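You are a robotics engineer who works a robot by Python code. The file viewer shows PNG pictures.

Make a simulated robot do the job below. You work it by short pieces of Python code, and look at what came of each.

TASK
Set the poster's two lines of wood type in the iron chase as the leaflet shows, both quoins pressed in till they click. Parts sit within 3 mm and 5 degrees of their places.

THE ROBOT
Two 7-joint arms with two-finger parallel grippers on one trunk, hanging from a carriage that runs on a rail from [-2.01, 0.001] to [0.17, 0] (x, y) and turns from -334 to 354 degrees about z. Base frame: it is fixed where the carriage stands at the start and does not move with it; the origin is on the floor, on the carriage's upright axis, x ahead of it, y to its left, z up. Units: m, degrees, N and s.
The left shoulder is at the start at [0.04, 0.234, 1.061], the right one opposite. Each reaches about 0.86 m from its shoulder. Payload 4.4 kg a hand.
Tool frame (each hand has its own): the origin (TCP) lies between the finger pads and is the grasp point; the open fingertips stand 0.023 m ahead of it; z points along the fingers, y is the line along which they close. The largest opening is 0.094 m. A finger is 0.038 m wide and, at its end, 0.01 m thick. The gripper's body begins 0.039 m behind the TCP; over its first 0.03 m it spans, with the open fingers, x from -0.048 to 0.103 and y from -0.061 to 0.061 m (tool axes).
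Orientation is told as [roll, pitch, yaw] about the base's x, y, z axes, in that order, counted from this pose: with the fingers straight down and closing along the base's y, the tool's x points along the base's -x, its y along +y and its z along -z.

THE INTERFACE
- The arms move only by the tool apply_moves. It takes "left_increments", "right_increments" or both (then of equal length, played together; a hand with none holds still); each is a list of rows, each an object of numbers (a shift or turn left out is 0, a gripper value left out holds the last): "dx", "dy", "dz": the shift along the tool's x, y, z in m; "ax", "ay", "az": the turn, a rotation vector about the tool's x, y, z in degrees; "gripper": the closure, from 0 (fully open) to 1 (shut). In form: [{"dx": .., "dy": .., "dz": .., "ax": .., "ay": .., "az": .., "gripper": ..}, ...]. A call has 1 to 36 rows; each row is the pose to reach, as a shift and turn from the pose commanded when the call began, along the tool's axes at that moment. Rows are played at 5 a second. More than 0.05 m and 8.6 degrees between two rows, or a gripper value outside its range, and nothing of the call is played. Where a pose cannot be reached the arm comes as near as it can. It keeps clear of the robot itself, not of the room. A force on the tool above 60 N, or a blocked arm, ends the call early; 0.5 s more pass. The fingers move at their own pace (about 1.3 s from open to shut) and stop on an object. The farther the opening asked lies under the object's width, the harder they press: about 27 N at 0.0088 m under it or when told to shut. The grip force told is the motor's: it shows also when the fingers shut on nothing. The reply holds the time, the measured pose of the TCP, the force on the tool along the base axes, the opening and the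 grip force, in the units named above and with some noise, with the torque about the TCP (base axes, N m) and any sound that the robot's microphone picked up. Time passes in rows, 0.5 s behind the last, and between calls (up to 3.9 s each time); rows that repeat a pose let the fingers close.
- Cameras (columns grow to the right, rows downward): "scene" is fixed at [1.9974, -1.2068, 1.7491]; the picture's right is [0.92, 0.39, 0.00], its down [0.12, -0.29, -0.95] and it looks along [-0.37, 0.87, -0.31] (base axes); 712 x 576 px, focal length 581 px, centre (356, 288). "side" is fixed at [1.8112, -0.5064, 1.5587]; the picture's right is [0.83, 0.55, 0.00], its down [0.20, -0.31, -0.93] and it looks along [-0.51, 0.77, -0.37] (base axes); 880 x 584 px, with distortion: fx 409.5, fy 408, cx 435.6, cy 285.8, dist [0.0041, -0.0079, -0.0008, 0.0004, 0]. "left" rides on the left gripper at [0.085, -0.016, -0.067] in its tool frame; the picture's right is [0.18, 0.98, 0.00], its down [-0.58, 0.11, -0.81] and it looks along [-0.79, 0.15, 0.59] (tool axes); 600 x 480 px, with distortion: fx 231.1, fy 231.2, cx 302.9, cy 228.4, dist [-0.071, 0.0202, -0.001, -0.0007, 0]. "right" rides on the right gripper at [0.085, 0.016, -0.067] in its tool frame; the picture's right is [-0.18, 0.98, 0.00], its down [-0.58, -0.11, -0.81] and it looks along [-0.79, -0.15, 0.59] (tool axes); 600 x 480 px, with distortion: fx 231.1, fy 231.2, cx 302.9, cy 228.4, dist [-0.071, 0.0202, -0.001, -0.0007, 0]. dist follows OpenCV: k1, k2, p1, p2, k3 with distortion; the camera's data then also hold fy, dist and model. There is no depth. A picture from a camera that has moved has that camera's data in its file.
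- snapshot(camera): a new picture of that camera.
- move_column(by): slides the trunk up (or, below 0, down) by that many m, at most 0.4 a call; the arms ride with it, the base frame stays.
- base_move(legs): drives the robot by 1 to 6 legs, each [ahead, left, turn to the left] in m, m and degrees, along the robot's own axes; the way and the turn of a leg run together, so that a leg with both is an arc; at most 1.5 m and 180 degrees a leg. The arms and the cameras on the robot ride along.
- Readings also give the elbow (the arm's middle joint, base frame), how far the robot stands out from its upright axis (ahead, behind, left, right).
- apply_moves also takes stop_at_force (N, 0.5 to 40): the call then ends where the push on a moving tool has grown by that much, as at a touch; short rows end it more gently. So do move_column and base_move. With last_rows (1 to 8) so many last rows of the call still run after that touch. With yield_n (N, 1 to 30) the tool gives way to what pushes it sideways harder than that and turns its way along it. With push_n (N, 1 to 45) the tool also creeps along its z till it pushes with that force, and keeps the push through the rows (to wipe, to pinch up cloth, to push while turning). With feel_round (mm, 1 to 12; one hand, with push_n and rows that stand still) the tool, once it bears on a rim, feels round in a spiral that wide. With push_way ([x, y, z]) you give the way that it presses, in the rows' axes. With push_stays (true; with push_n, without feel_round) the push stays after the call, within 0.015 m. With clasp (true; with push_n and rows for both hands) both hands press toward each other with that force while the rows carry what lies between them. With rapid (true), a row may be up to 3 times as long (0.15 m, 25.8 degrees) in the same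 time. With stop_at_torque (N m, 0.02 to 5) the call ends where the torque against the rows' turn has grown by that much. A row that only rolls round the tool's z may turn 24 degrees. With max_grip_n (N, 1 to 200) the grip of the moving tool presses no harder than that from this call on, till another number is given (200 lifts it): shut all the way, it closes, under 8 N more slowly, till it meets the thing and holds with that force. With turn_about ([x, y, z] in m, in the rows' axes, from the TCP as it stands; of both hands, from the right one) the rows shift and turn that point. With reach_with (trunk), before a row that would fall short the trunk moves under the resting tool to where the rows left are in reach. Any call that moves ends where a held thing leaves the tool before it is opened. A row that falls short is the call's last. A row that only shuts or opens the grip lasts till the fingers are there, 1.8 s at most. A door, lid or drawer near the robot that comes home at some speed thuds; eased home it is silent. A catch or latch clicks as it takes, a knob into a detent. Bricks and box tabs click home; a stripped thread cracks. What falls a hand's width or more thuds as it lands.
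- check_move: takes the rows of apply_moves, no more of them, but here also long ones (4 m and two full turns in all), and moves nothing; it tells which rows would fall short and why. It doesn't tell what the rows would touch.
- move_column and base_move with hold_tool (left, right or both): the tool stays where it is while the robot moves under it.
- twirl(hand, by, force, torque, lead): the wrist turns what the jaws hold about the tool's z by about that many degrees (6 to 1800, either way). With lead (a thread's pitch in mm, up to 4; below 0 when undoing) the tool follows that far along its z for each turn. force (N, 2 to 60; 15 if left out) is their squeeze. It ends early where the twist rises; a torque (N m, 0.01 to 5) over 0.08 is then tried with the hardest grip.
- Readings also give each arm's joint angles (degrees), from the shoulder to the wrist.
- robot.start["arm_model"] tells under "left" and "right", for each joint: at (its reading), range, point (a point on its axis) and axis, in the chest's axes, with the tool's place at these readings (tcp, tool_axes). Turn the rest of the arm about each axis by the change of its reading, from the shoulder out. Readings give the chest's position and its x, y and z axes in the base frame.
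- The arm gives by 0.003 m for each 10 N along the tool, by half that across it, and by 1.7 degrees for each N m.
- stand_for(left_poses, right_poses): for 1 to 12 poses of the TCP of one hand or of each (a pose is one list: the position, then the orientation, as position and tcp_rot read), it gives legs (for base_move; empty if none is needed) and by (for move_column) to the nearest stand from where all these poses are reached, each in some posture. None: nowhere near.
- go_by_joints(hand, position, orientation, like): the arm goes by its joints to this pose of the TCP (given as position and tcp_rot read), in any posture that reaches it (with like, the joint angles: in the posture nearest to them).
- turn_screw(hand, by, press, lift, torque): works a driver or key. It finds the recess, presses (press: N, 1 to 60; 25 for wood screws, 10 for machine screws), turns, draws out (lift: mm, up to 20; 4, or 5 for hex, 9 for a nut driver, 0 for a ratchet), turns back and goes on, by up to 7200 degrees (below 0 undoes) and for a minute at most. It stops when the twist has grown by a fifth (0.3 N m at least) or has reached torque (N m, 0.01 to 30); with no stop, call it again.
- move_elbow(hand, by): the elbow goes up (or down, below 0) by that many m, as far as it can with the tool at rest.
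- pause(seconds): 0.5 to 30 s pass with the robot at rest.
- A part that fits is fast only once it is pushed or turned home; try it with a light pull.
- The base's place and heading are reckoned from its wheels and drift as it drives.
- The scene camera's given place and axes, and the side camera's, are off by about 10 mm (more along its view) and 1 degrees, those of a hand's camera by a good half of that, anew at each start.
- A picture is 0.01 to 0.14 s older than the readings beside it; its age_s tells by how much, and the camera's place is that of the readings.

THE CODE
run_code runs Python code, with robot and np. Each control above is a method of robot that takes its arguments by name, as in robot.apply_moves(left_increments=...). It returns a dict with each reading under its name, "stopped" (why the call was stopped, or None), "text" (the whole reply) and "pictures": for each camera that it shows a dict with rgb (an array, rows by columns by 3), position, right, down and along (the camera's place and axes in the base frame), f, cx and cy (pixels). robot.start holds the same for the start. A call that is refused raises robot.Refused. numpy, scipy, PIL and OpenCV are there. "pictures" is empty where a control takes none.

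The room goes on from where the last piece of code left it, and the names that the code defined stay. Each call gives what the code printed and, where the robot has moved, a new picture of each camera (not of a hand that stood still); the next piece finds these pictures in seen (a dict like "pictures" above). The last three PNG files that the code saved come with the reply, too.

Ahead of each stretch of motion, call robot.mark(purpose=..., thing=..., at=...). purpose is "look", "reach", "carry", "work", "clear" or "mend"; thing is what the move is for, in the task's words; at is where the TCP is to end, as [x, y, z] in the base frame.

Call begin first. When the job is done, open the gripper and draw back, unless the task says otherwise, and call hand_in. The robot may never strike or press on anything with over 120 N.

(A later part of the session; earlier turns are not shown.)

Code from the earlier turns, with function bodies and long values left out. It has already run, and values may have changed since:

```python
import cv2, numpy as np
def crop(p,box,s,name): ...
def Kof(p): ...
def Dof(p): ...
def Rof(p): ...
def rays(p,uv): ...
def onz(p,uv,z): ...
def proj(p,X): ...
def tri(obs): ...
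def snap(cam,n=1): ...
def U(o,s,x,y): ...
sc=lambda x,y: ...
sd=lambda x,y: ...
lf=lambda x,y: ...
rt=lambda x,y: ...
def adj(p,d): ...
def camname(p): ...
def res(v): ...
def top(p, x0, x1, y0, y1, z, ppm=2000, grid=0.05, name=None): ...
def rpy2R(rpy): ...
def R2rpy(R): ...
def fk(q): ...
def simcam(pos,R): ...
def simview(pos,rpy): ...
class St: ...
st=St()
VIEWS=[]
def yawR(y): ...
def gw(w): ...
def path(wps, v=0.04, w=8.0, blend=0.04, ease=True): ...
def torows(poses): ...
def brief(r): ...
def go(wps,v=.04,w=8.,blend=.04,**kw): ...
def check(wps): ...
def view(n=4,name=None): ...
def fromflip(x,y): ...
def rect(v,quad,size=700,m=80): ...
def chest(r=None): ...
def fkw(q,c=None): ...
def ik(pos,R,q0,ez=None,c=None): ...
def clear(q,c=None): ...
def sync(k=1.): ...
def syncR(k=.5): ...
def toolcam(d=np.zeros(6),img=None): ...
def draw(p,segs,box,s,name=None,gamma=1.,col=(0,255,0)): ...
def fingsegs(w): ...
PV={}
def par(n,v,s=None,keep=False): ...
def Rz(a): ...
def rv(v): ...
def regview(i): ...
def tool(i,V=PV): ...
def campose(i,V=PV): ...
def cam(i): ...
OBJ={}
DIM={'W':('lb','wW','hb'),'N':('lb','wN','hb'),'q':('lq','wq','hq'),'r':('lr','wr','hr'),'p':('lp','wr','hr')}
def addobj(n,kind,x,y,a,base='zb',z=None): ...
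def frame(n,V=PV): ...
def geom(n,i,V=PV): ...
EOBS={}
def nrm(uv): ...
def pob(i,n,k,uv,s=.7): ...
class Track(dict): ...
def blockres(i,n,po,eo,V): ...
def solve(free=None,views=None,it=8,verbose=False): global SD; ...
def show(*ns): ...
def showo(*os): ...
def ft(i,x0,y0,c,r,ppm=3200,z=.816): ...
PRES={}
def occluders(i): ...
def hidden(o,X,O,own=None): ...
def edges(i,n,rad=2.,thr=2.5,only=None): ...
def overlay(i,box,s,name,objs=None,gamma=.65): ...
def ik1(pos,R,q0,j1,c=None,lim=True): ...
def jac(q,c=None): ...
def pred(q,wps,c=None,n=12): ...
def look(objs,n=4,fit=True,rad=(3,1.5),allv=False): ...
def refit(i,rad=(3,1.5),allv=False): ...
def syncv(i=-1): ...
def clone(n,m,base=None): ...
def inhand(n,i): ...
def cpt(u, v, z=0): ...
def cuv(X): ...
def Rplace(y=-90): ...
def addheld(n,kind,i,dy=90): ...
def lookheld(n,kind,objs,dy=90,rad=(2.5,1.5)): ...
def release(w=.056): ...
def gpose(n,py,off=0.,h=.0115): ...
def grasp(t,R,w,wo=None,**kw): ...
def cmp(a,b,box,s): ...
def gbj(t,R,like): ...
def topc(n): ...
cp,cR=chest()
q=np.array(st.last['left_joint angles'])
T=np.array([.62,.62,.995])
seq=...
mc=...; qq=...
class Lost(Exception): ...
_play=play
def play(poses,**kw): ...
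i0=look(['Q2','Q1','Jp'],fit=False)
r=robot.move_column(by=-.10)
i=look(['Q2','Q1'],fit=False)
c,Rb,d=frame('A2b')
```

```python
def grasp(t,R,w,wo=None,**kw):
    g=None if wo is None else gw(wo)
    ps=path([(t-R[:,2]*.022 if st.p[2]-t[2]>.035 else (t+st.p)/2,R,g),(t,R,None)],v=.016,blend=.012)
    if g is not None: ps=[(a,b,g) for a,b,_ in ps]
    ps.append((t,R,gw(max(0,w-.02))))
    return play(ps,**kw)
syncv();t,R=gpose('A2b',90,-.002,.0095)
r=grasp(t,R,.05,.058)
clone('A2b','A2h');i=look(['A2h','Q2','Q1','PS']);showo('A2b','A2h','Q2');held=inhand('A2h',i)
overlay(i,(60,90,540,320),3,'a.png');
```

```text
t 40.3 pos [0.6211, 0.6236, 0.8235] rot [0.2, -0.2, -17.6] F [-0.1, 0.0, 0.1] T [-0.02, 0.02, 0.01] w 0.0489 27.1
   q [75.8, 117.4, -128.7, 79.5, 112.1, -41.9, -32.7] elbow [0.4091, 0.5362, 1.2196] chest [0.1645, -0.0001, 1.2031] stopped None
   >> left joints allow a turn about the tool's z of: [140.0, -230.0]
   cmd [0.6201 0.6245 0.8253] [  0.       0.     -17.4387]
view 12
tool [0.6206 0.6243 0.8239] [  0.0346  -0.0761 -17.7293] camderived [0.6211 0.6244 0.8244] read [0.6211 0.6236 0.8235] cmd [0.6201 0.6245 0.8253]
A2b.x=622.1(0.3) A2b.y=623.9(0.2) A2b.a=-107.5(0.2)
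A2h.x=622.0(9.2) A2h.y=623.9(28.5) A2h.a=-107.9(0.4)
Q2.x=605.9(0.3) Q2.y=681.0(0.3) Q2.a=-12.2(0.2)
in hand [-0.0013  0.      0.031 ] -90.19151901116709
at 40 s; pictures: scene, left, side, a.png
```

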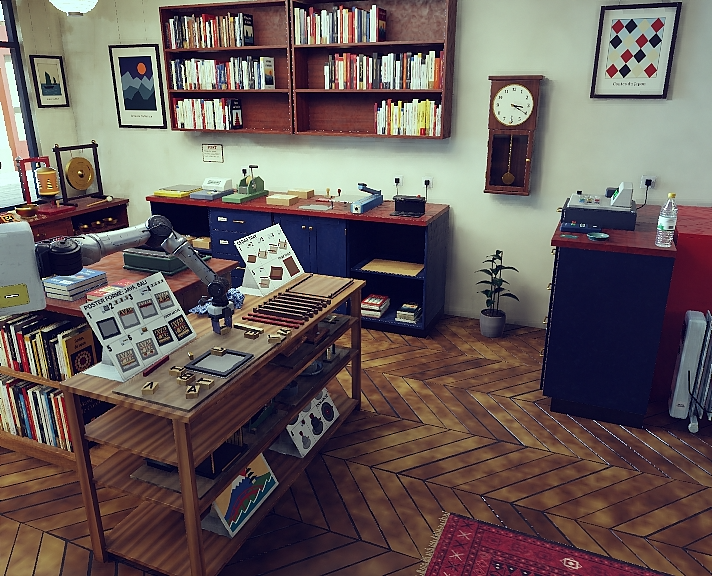

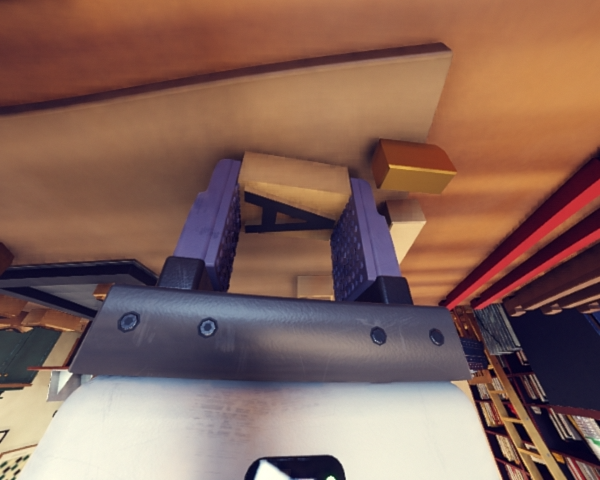

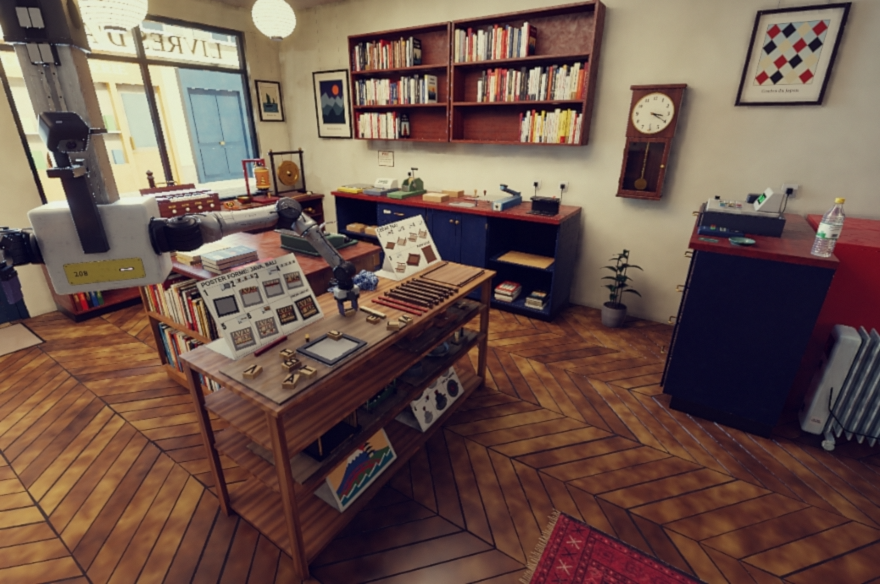

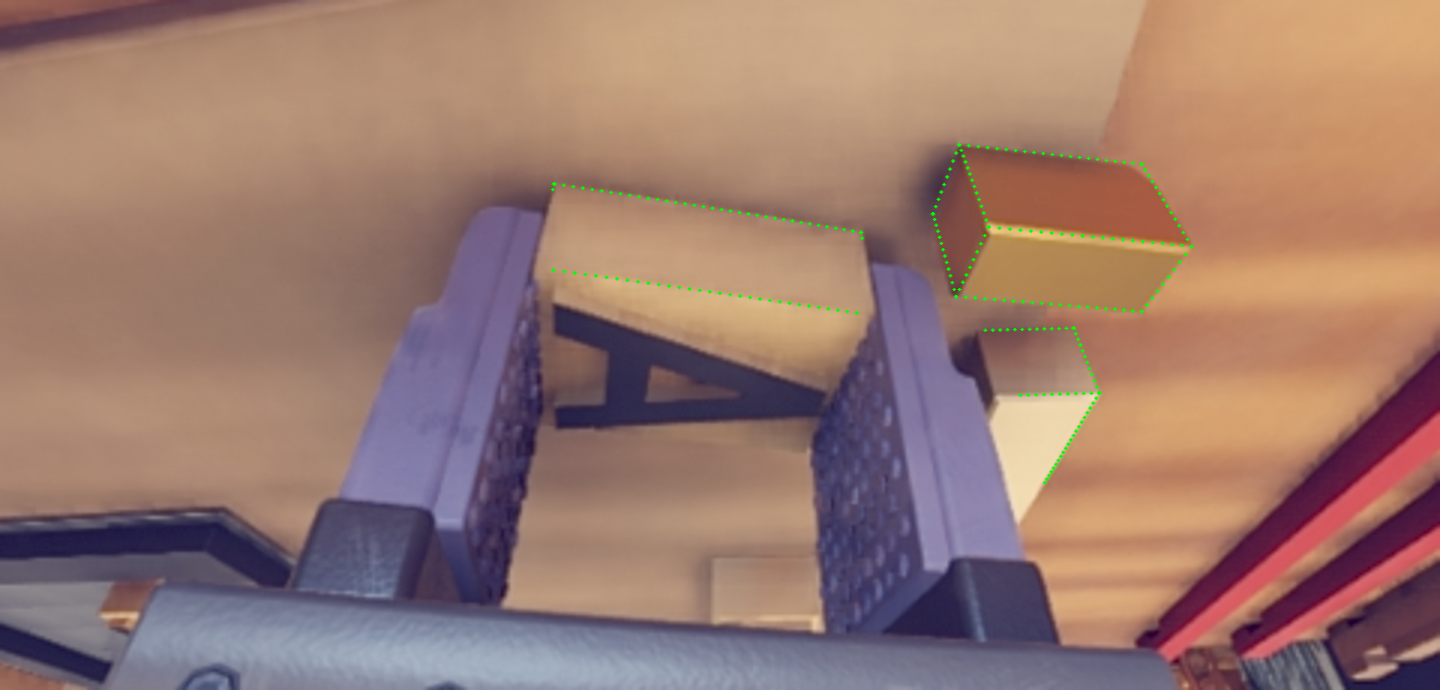

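```python
def cat(*segs):
    # several stretches with their own pace, as one list of poses
    sv=(st.p,st.R,st.g);out=[]
    for wps,kw in segs:
        ps=path(wps,**kw);out+=ps;st.p,st.R,st.g=ps[-1]
    st.p,st.R,st.g=sv;return out
def carry(T,Rp,up=.045,over=.035,v=.03):
    return play(cat(([(st.p+[0,0,.006],None,None)],dict(v=.006)),([(st.p+[0,0,.02],None,None)],dict(v=.015)),([(st.p+[0,0,up],None,None),(T+[0,0,over],Rp,None),(T,None,None)],dict(v=v,blend=.02))))
syncv();Rp=Rplace(90);vA=cuv(frame('Jp')[0])[1]-.015-.019
robot.mark(purpose='carry',thing=st.thing,at=(cpt(.026,vA,.002)-Rp@held).tolist())
r=carry(cpt(.028,vA-.005,.014)-Rp@held,Rp)
i=lookheld('h','W',['Jp','Q1'],-90);showo('h');print(vA)
overlay(i,(0,0,600,320),3,'a.png');
```

```text
t 44.5 pos [0.7365, 0.397, 0.8406] rot [0.2, 0.0, 89.9] F [0.9, 0.4, -0.3] T [-0.01, 0.0, 0.0] w 0.0489 27.1
   q [46.3, 101.4, -91.0, 98.9, 92.5, -45.7, 121.4] elbow [0.5224, 0.4896, 1.2284] chest [0.1656, 0.0002, 1.2007] stopped None
   >> left joints allow a turn about the tool's z of: [290.0, -50.0]
   cmd [0.7374 0.3972 0.8401] [ 0.      0.     89.7928]
view 13
tool [0.7371 0.3975 0.8399] [ 0.4152 -0.0452 89.8171] err [-0.3247  0.2999 -0.1831] held uvz [27.4511 18.9361 13.9604]
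h.x=736.9(0.0) h.y=398.8(0.0) h.a=-0.2(0.0) h.z=808.9(0.0) h.rx=0.0(0.0) h.ry=0.0(0.0)
0.023580271950775906
at 45 s; pictures: scene, left, side, a.png
```

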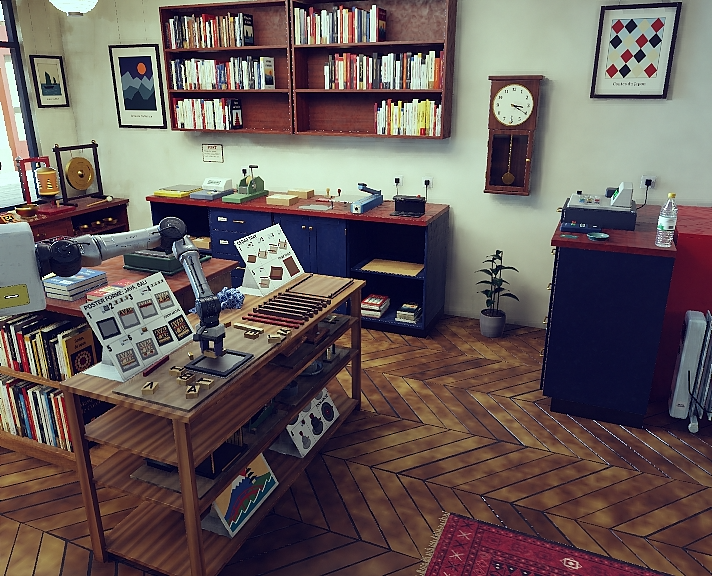

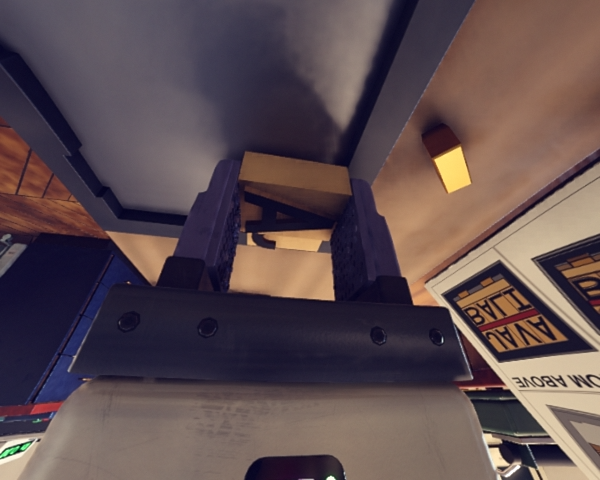

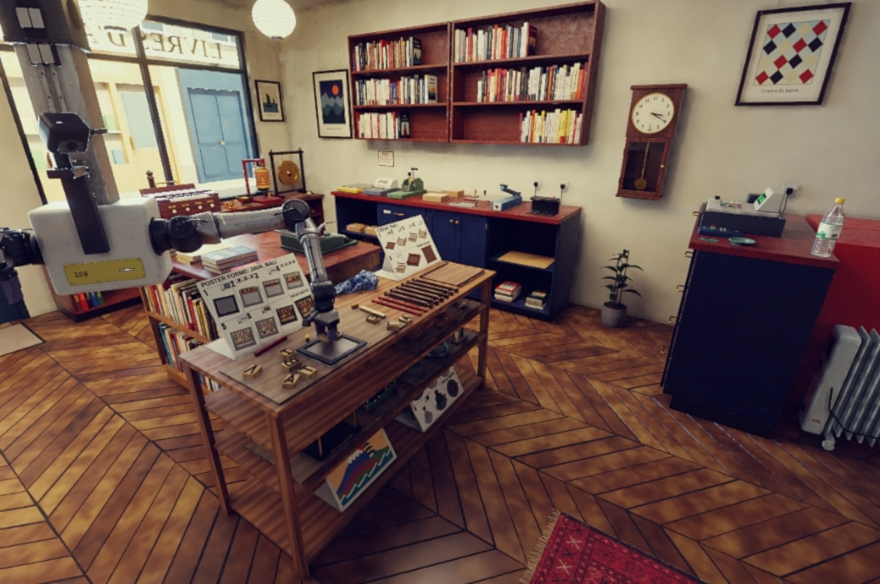

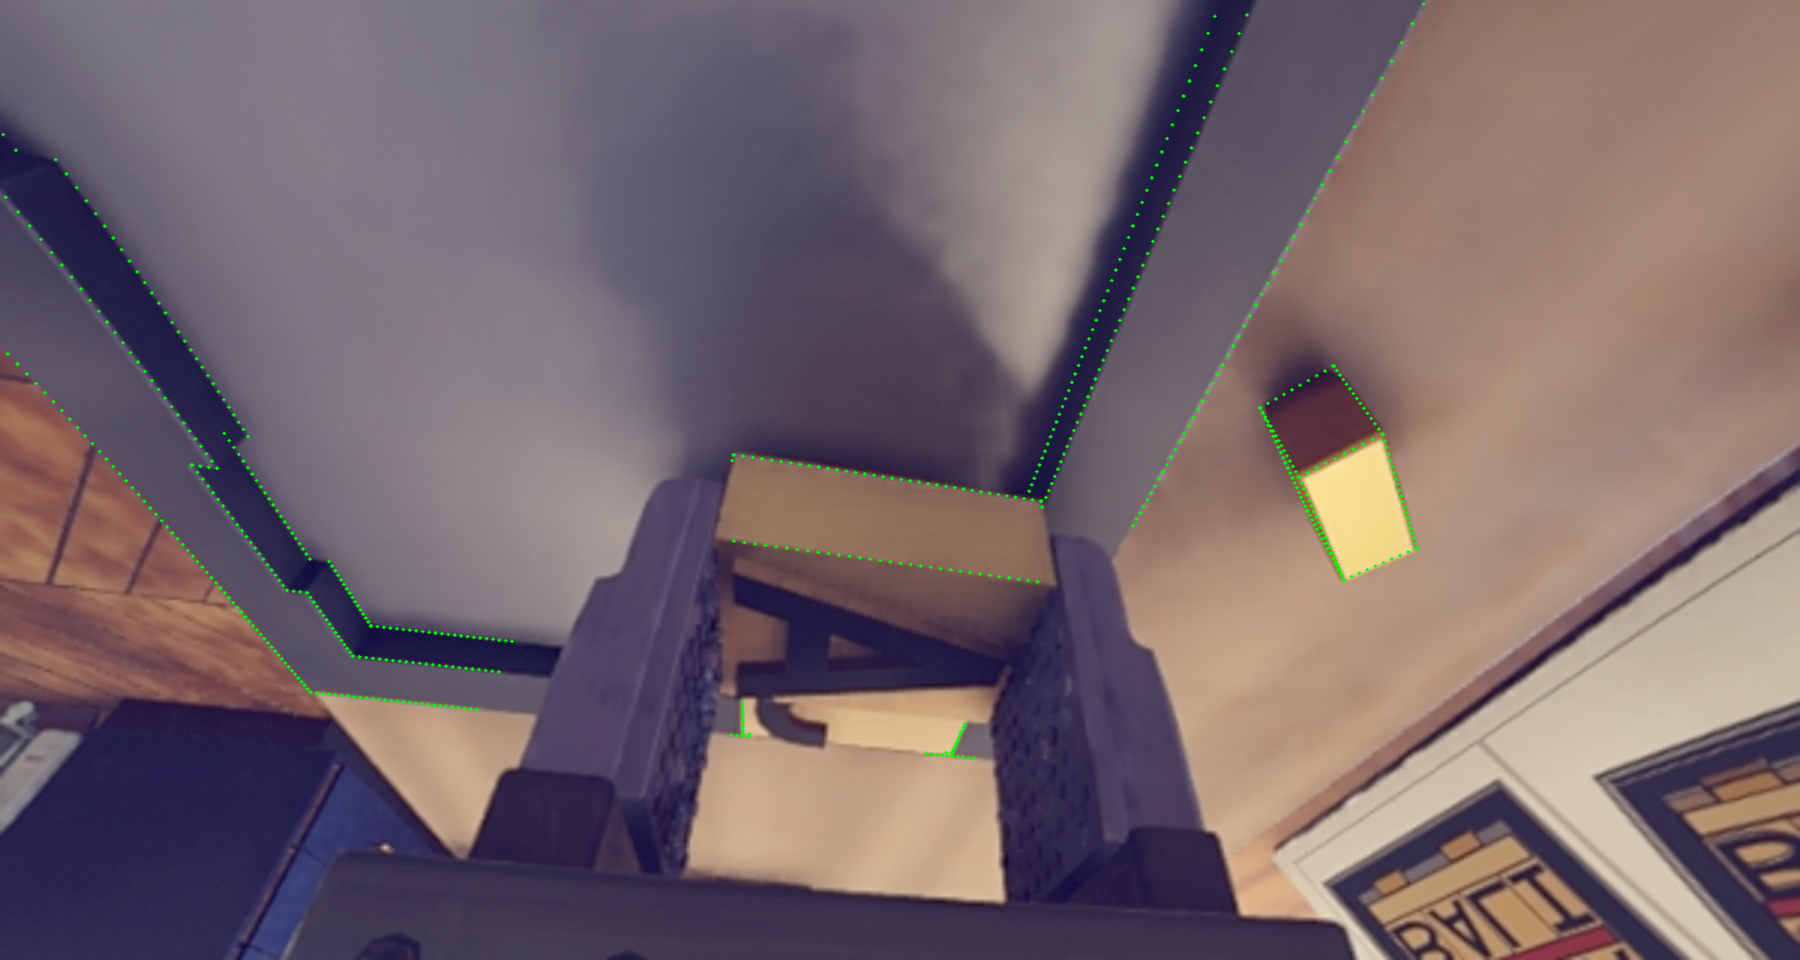

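```python
syncv();Rp=Rplace(90)
r=go([(cpt(.0268,vA-.0035,.0035)-Rp@held,Rp,None),(cpt(.026,vA+.0002,.0023)-Rp@held,None,None)],v=.0035,blend=.002,stop_at_force=3)
i=lookheld('h','W',['Q1'],-90);print(vA)
overlay(i,(150,70,450,290),5,'a.png');
```

```text
t 46.0 pos [0.7342, 0.4012, 0.8294] rot [-0.3, 0.2, 89.8] F [0.0, 0.6, -0.5] T [0.03, -0.05, 0.02] w 0.0489 26.9
   q [45.6, 100.6, -92.3, 97.8, 92.7, -43.0, 120.8] elbow [0.5247, 0.4891, 1.2258] chest [0.1656, 0.0001, 1.2007] stopped None
   >> left joints allow a turn about the tool's z of: [290.0, -50.0]
   cmd [0.7354 0.4023 0.8283] [ 0.      0.     89.7973]
view 14
tool [0.7359 0.402  0.8286] [-0.2336  0.3466 89.8359] err [ 0.5108 -0.3058  0.2868] held uvz [26.8138 23.1006  2.4768]
0.023580271950775906
at 46 s; pictures: scene, left, side, a.png
```

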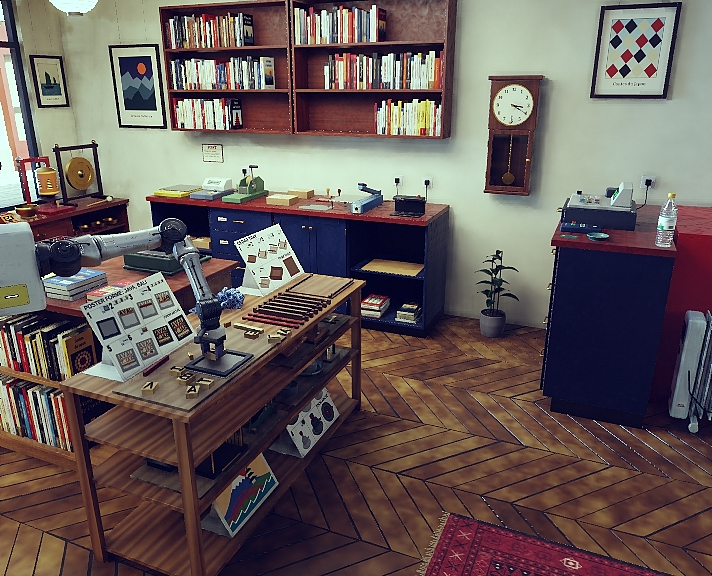

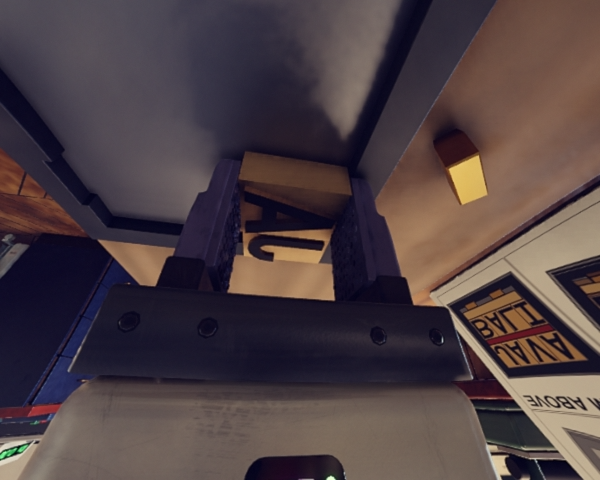

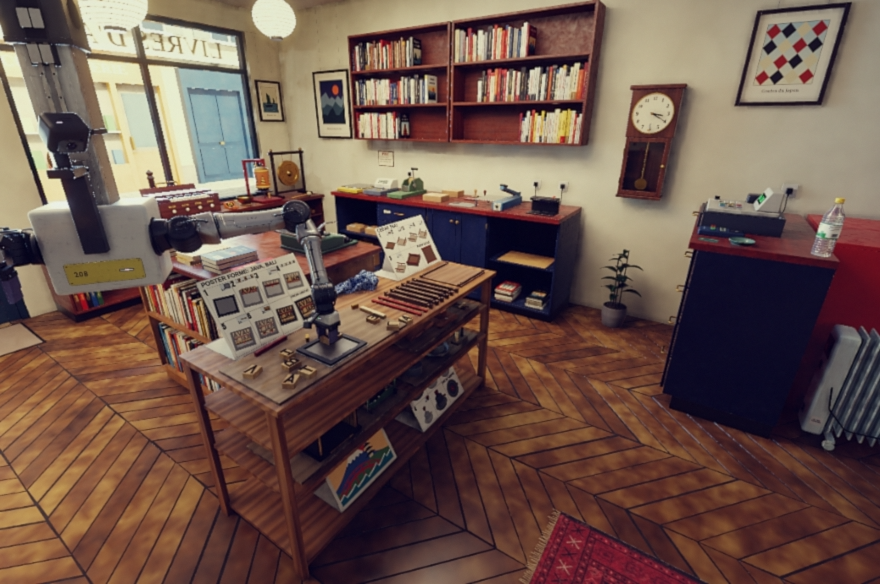

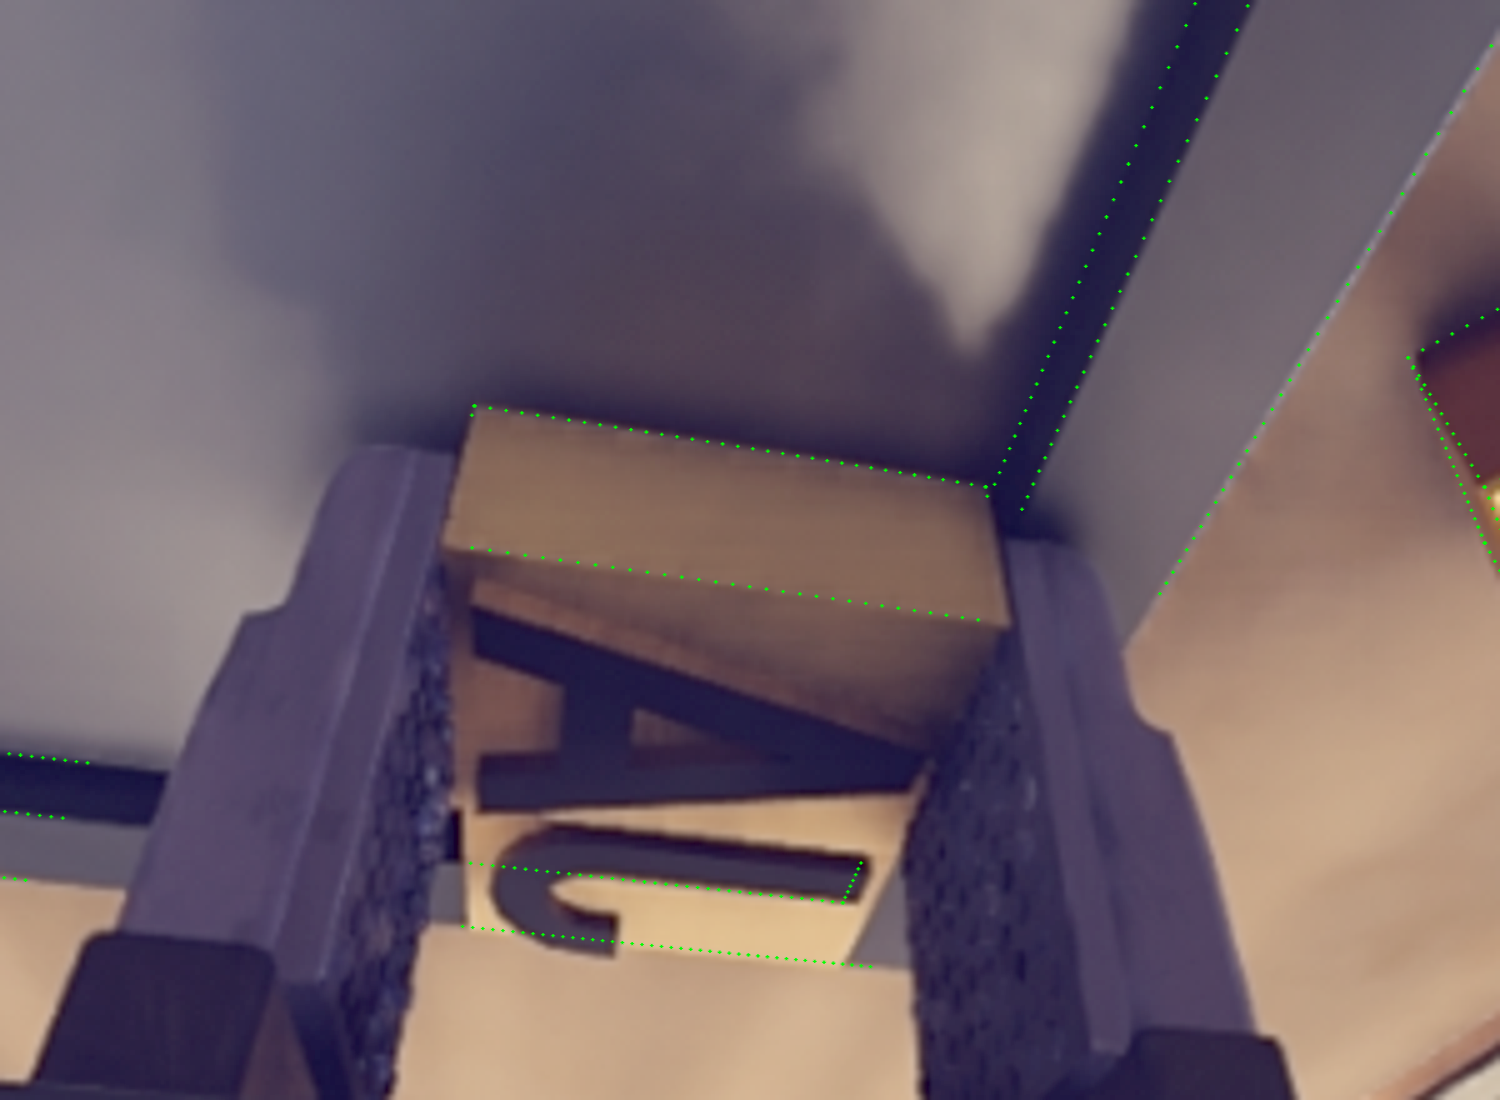

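```python
PRES[i]=['Q1','Jp','h'];edges(i,'chase',1.5);solve(it=4);syncv()
def placed(n,kind,i,a=0):
    t,R=tool(i);c=t+R@held;addobj(n,kind,c[0],c[1],a,'zbed')
placed('A2p','W',i);release(.057)
t,R=gpose('V',-90,-.002,.0102);T=t+[0,0,.055]
print(pred(st.last['left_joint angles'],[(T,R),(t,R)]))
st.thing='wood type V';robot.mark(purpose='reach',thing=st.thing,at=t.tolist())
r=go([(st.p+[0,0,.045],None,gw(.06)),(T,R,gw(.064))],v=.035,blend=.022)
i=look(['V','B','A1','I']);showo('V','B','A1','I')
overlay(i,(0,0,600,320),3,'a.png');
```

```text
t 46.8 pos [0.7342, 0.4013, 0.8294] rot [-0.3, 0.2, 89.8] F [-0.1, 0.5, 0.4] T [-0.01, 0.0, 0.01] w 0.0569 0.1
   q [45.6, 100.7, -92.3, 97.8, 92.6, -43.0, 120.8] elbow [0.5247, 0.4891, 1.2258] chest [0.1657, 0.0002, 1.2007] stopped None
   >> left_mean force: [0.13, -0.13, -0.15]
   >> left joints allow a turn about the tool's z of: [290.0, -50.0]
   cmd [0.736  0.402  0.8287] [-0.1643  0.3136 89.8372]
(array([ 49.5,  76. , -81.9, 117.3,  65.9, -67.3, 100. ]), array([0.1293, 0.219 , 0.1419]))
t 49.7 pos [0.6911, 0.1183, 0.8796] rot [0.2, -0.1, 19.1] F [1.1, 0.4, -0.3] T [0.01, -0.02, -0.01] w 0.0641 0.1
   q [53.1, 79.1, -78.2, 122.3, 70.7, -73.5, 99.6] elbow [0.6133, 0.4162, 1.1464] chest [0.1657, 0.0004, 1.2022] stopped None
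   >> left joints allow a turn about the tool's z of: [270.0, -70.0]
   cmd [0.6918 0.1183 0.8811] [ 0.     0.    19.271]
view 15
tool [0.6918 0.118  0.8802] [ 0.2641 -0.0764 19.0814] camderived [0.6928 0.1175 0.8798] read [0.6911 0.1183 0.8796] cmd [0.6918 0.1183 0.8811]
V.x=690.8(0.4) V.y=117.2(0.3) V.a=109.8(0.2)
B.x=759.9(0.3) B.y=215.5(0.3) B.a=-89.8(0.2)
A1.x=838.7(0.5) A1.y=152.2(0.3) A1.a=-61.6(0.5)
I.x=695.5(0.2) I.y=249.4(0.2) I.a=3.4(0.3)
at 50 s; pictures: scene, left, side, a.png
```

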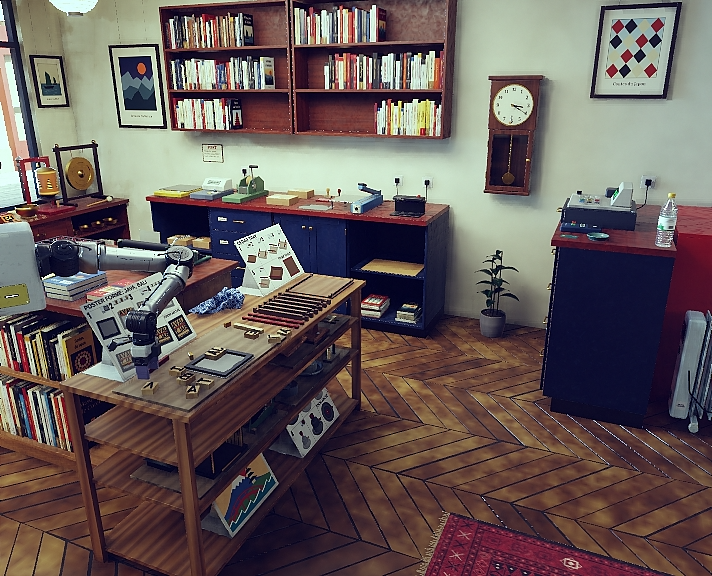

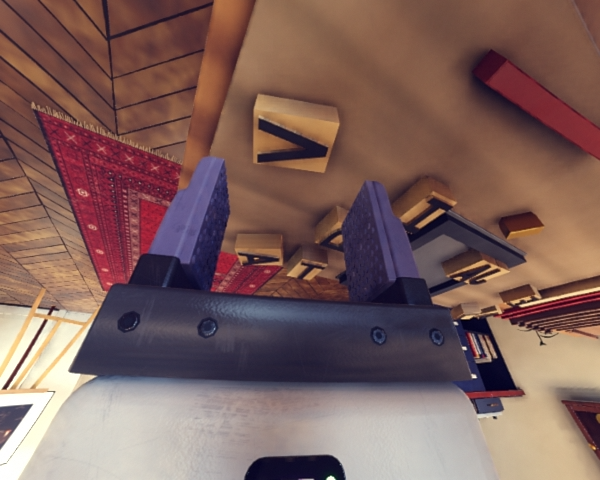

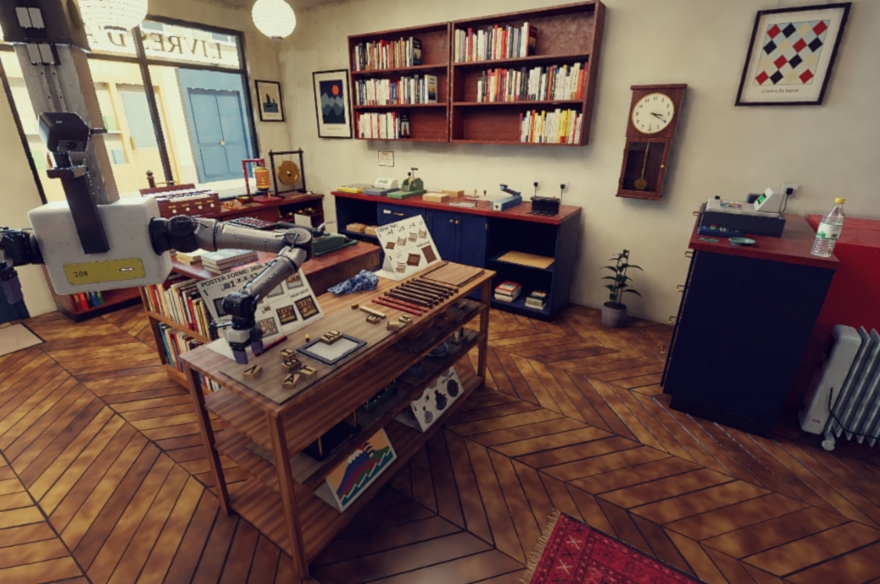

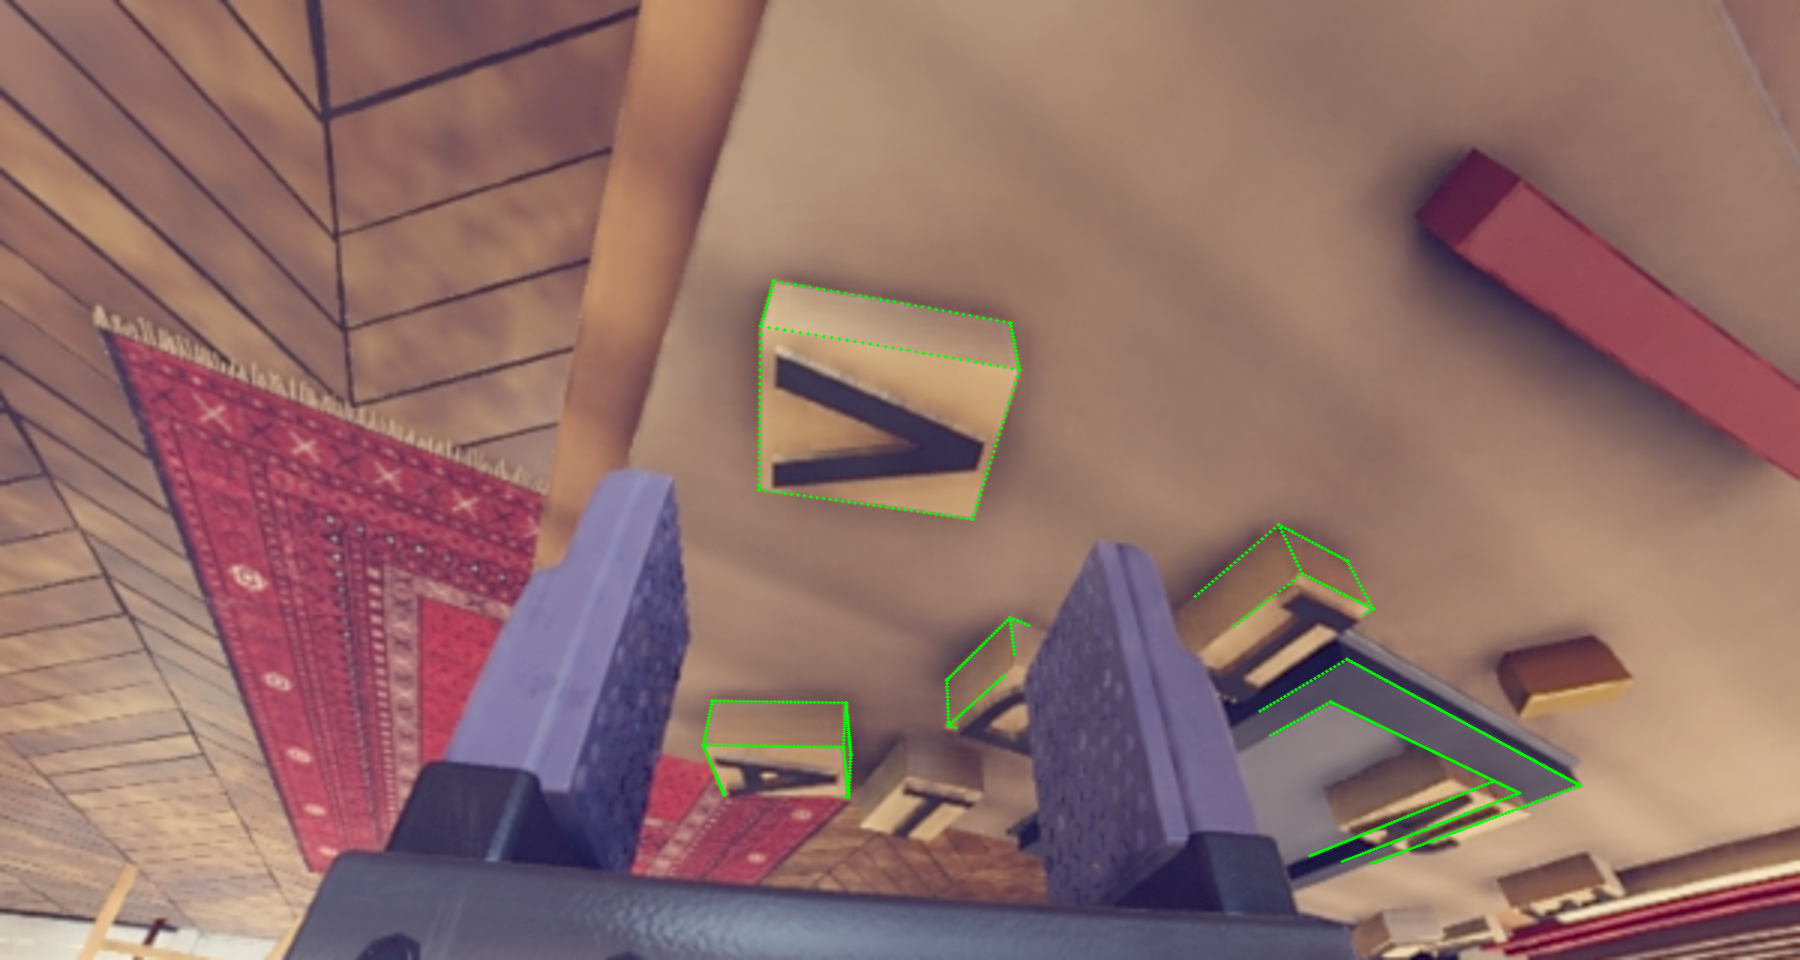

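```python
addobj('T','W',.842,.213,3)
CUR=['V','B','A1','I','T','Q1','Q2','RS','PS','L','E','Jp','A2p']
PRES[i]=list(CUR);PRES[0].append('T');edges(0,'T',2);refit(i,(2,1.5));showo('T','RS')
def pick(n,py,off,h,w,wo):
    global held
    syncv();t,R=gpose(n,py,off,h);r=grasp(t,R,w,wo)
    CUR.remove(n);clone(n,n+'g');k=look(CUR+[n+'g'],rad=(2.5,1.5));showo(n,n+'g');held=inhand(n+'g',k)
    assert abs(r['left_gripper_width']-w+.001)<.003 and r['left_finger_force']>15
    return k
i=pick('V',-90,-.002,.0102,.05,.06)
syncv();Rp=Rplace(-90);vV=PV['Wi']/2-.030-.038-.019
robot.mark(purpose='carry',thing=st.thing,at=(cpt(.026,vV,.001)-Rp@held).tolist())
r=carry(cpt(.028,vV-.005,.014)-Rp@held,Rp)
i=lookheld('h','W',CUR,90);print(vV,cuv(frame('A2p')[0]),cuv(frame('Jp')[0]))
overlay(i,(0,0,600,320),3,'a.png');
```

```text
tool [0.6917 0.1183 0.8801] [ 0.226  -0.1465 19.0831] camderived [0.6928 0.1175 0.8798] read [0.6911 0.1183 0.8796] cmd [0.6918 0.1183 0.8811]
T.x=841.6(0.4) T.y=213.5(0.3) T.a=4.0(0.6)
RS.x=591.5(0.2) RS.y=260.3(0.2) RS.a=7.2(0.1)
t 51.9 pos [0.6919, 0.1168, 0.8257] rot [-0.3, 0.0, 20.1] F [-0.5, -1.1, -0.5] T [0.05, -0.01, -0.01] w 0.0489 27.6
   q [48.1, 75.7, -80.4, 117.3, 65.6, -67.4, 100.8] elbow [0.6152, 0.4037, 1.1248] chest [0.1657, 0.0003, 1.2022] stopped None
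   >> left joints allow a turn about the tool's z of: [270.0, -70.0]
   cmd [0.6927 0.1181 0.826 ] [ 0.      0.     19.7714]
view 16
tool [0.6924 0.1179 0.8251] [-0.103  -0.0358 20.0759] camderived [0.6918 0.1174 0.8254] read [0.6919 0.1168 0.8257] cmd [0.6927 0.1181 0.826 ]
V.x=690.5(0.3) V.y=117.3(0.3) V.a=109.7(0.2)
Vg.x=690.4(0.3) Vg.y=117.3(0.3) Vg.a=110.0(0.3)
in hand [0.0021 0.0001 0.0324] 89.96325808197619
t 56.1 pos [0.7372, 0.3589, 0.8436] rot [-0.2, -0.1, -90.1] F [-0.6, -0.1, -0.6] T [-0.01, 0.0, -0.01] w 0.0489 26.8
   q [44.8, 99.5, -87.0, 102.7, 87.7, -47.9, -50.8] elbow [0.5323, 0.4861, 1.2248] chest [0.1665, 0.0012, 1.2013] stopped None
   >> left joints allow a turn about the tool's z of: [120.0, -220.0]
   cmd [0.7374 0.3588 0.8414] [  0.       0.     -90.1132]
view 17
tool [0.7381 0.3581 0.8423] [ -0.1422  -0.0803 -90.2428] err [ 0.6682 -0.6842  0.8707] held uvz [ 28.61   -19.9375  14.7992]
-0.014192146888911992 [0.0263 0.0248 0.    ] [0.0257 0.0576 0.    ]
at 56 s; pictures: scene, left, side, a.png
```

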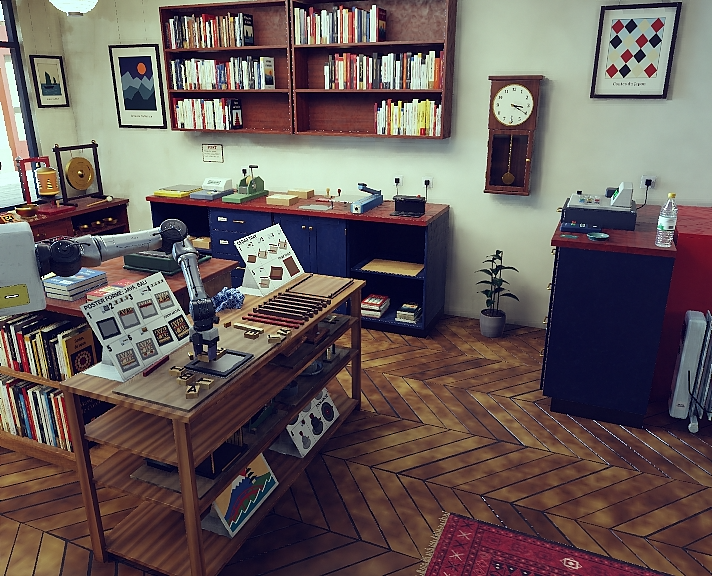

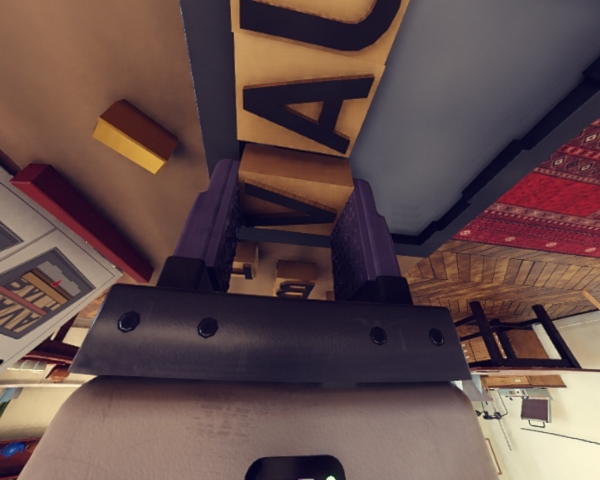

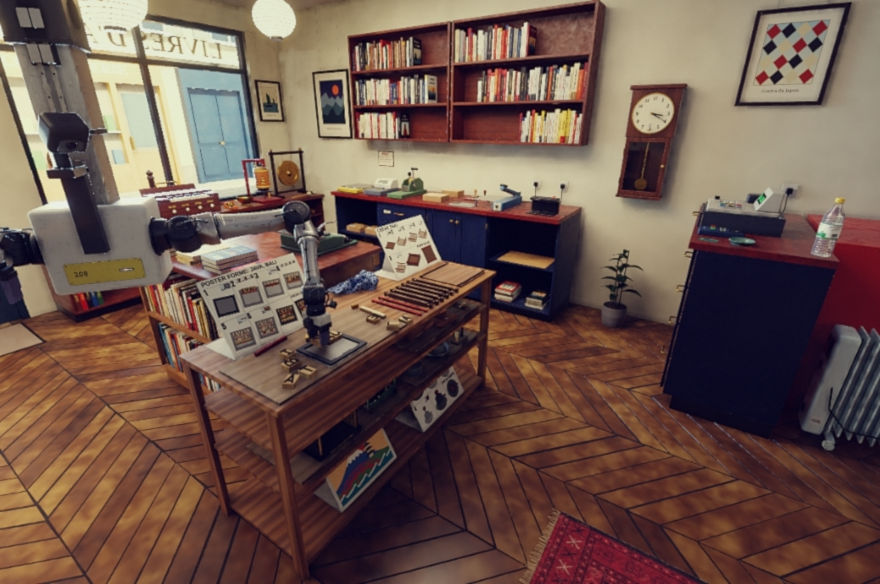

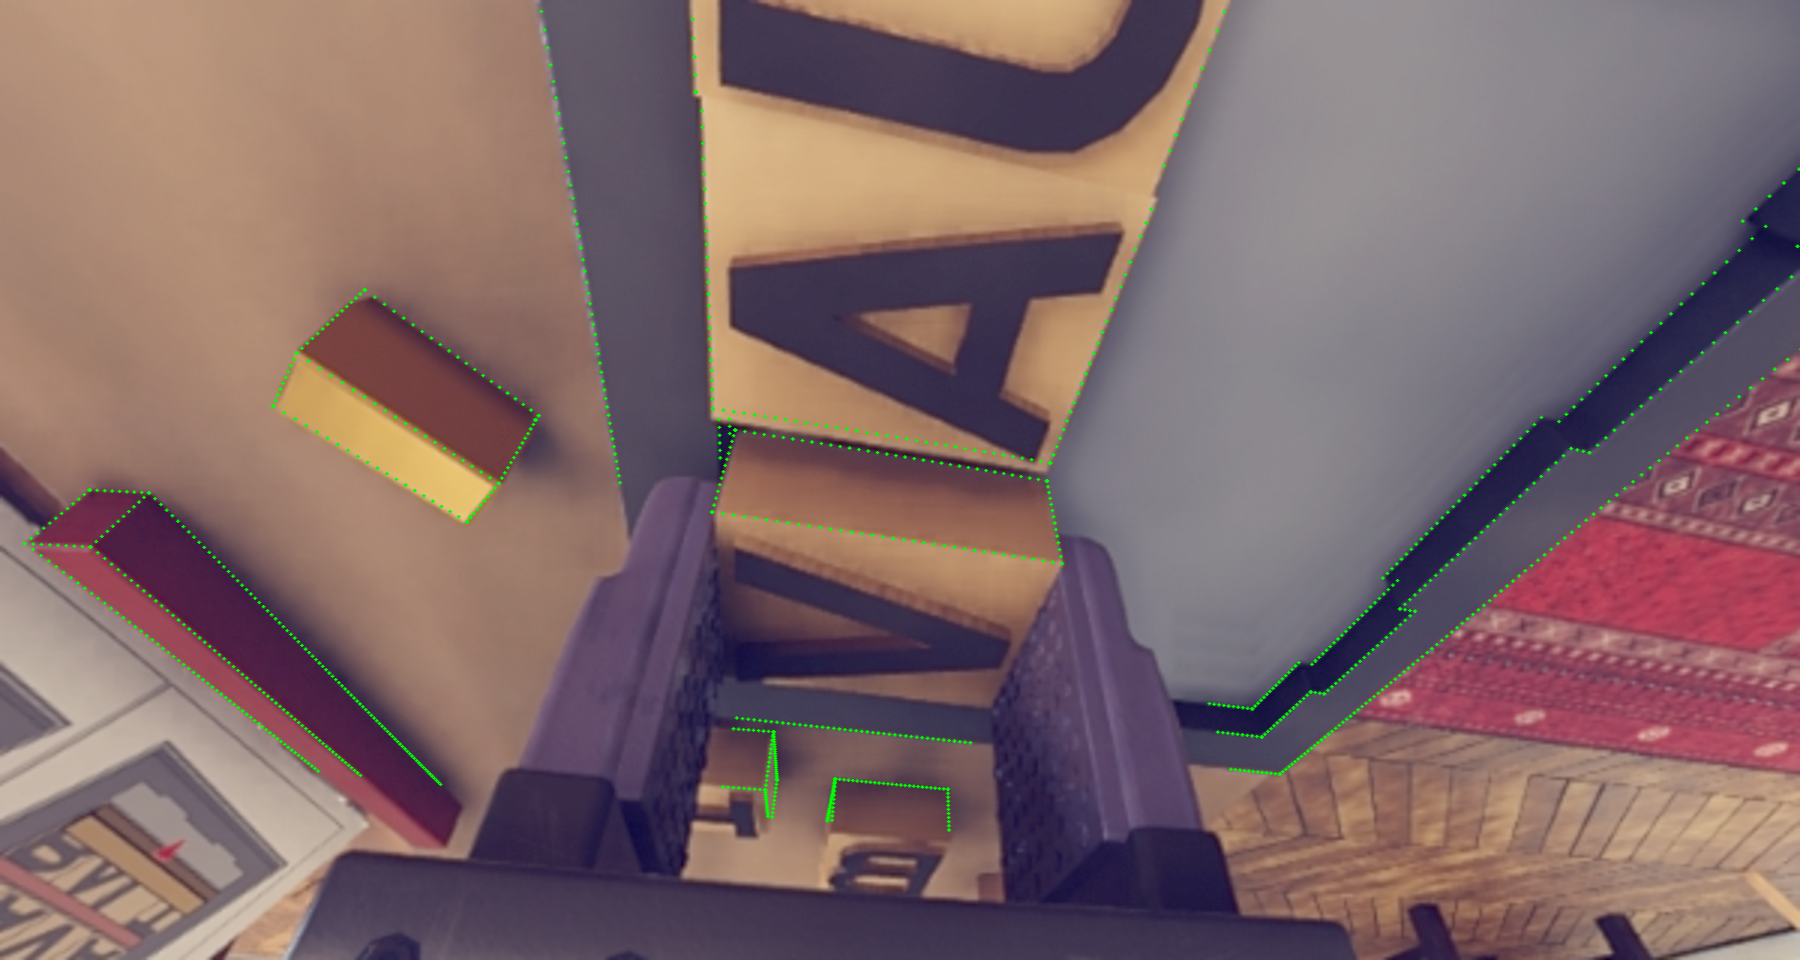

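```python
def forget(n,keep=()):
    for k in list(EOBS):
        if k[1]==n and k[0] not in keep: del EOBS[k]
forget('A2p');PV['A2p.y']-=.0013;edges(i,'A2p',1.5);solve(it=4);print(cuv(frame('A2p')[0]))
_edges=edges
def edges(i,n,rad=2.,thr=2.5,only=None):
    if n!='chase':
        d=np.linalg.norm(campose(i)[0]-frame(n)[0])
        if d>.27: EOBS.pop((i,n),None);return
    _edges(i,n,rad,thr,only)
syncv();Rp=Rplace(-90)
r=go([(cpt(.0268,vV-.0035,.003)-Rp@held,Rp,None),(cpt(.026,vV+.0005,.001)-Rp@held,None,None)],v=.0035,blend=.002,stop_at_force=3)
i=lookheld('h','W',CUR,90);print(vV,cuv(frame('A2p')[0]),cuv(frame('Jp')[0]))
overlay(i,(150,40,450,290),4.5,'a.png');
```

```text
[0.0262 0.023  0.    ]
t 57.6 pos [0.7334, 0.3628, 0.8292] rot [0.4, 0.1, -90.3] F [-0.5, 0.6, 0.1] T [-0.03, 0.06, 0.04] w 0.0489 27.1
   q [43.7, 98.7, -88.3, 101.6, 86.9, -45.3, -50.6] elbow [0.5374, 0.4835, 1.2227] chest [0.1665, 0.0013, 1.2013] stopped None
   >> left joints allow a turn about the tool's z of: [120.0, -220.0]
   cmd [0.7354 0.3643 0.8285] [  0.       0.     -90.1081]
view 18
tool [0.7353 0.3646 0.8287] [  0.2664   0.0285 -90.0824] err [-0.0898  0.2954  0.208 ] held uvz [ 26.0935 -13.4238   1.251 ]
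-0.014192146888911992 [0.0263 0.0232 0.    ] [0.0257 0.0575 0.    ]
at 58 s; pictures: scene, left, side, a.png
```

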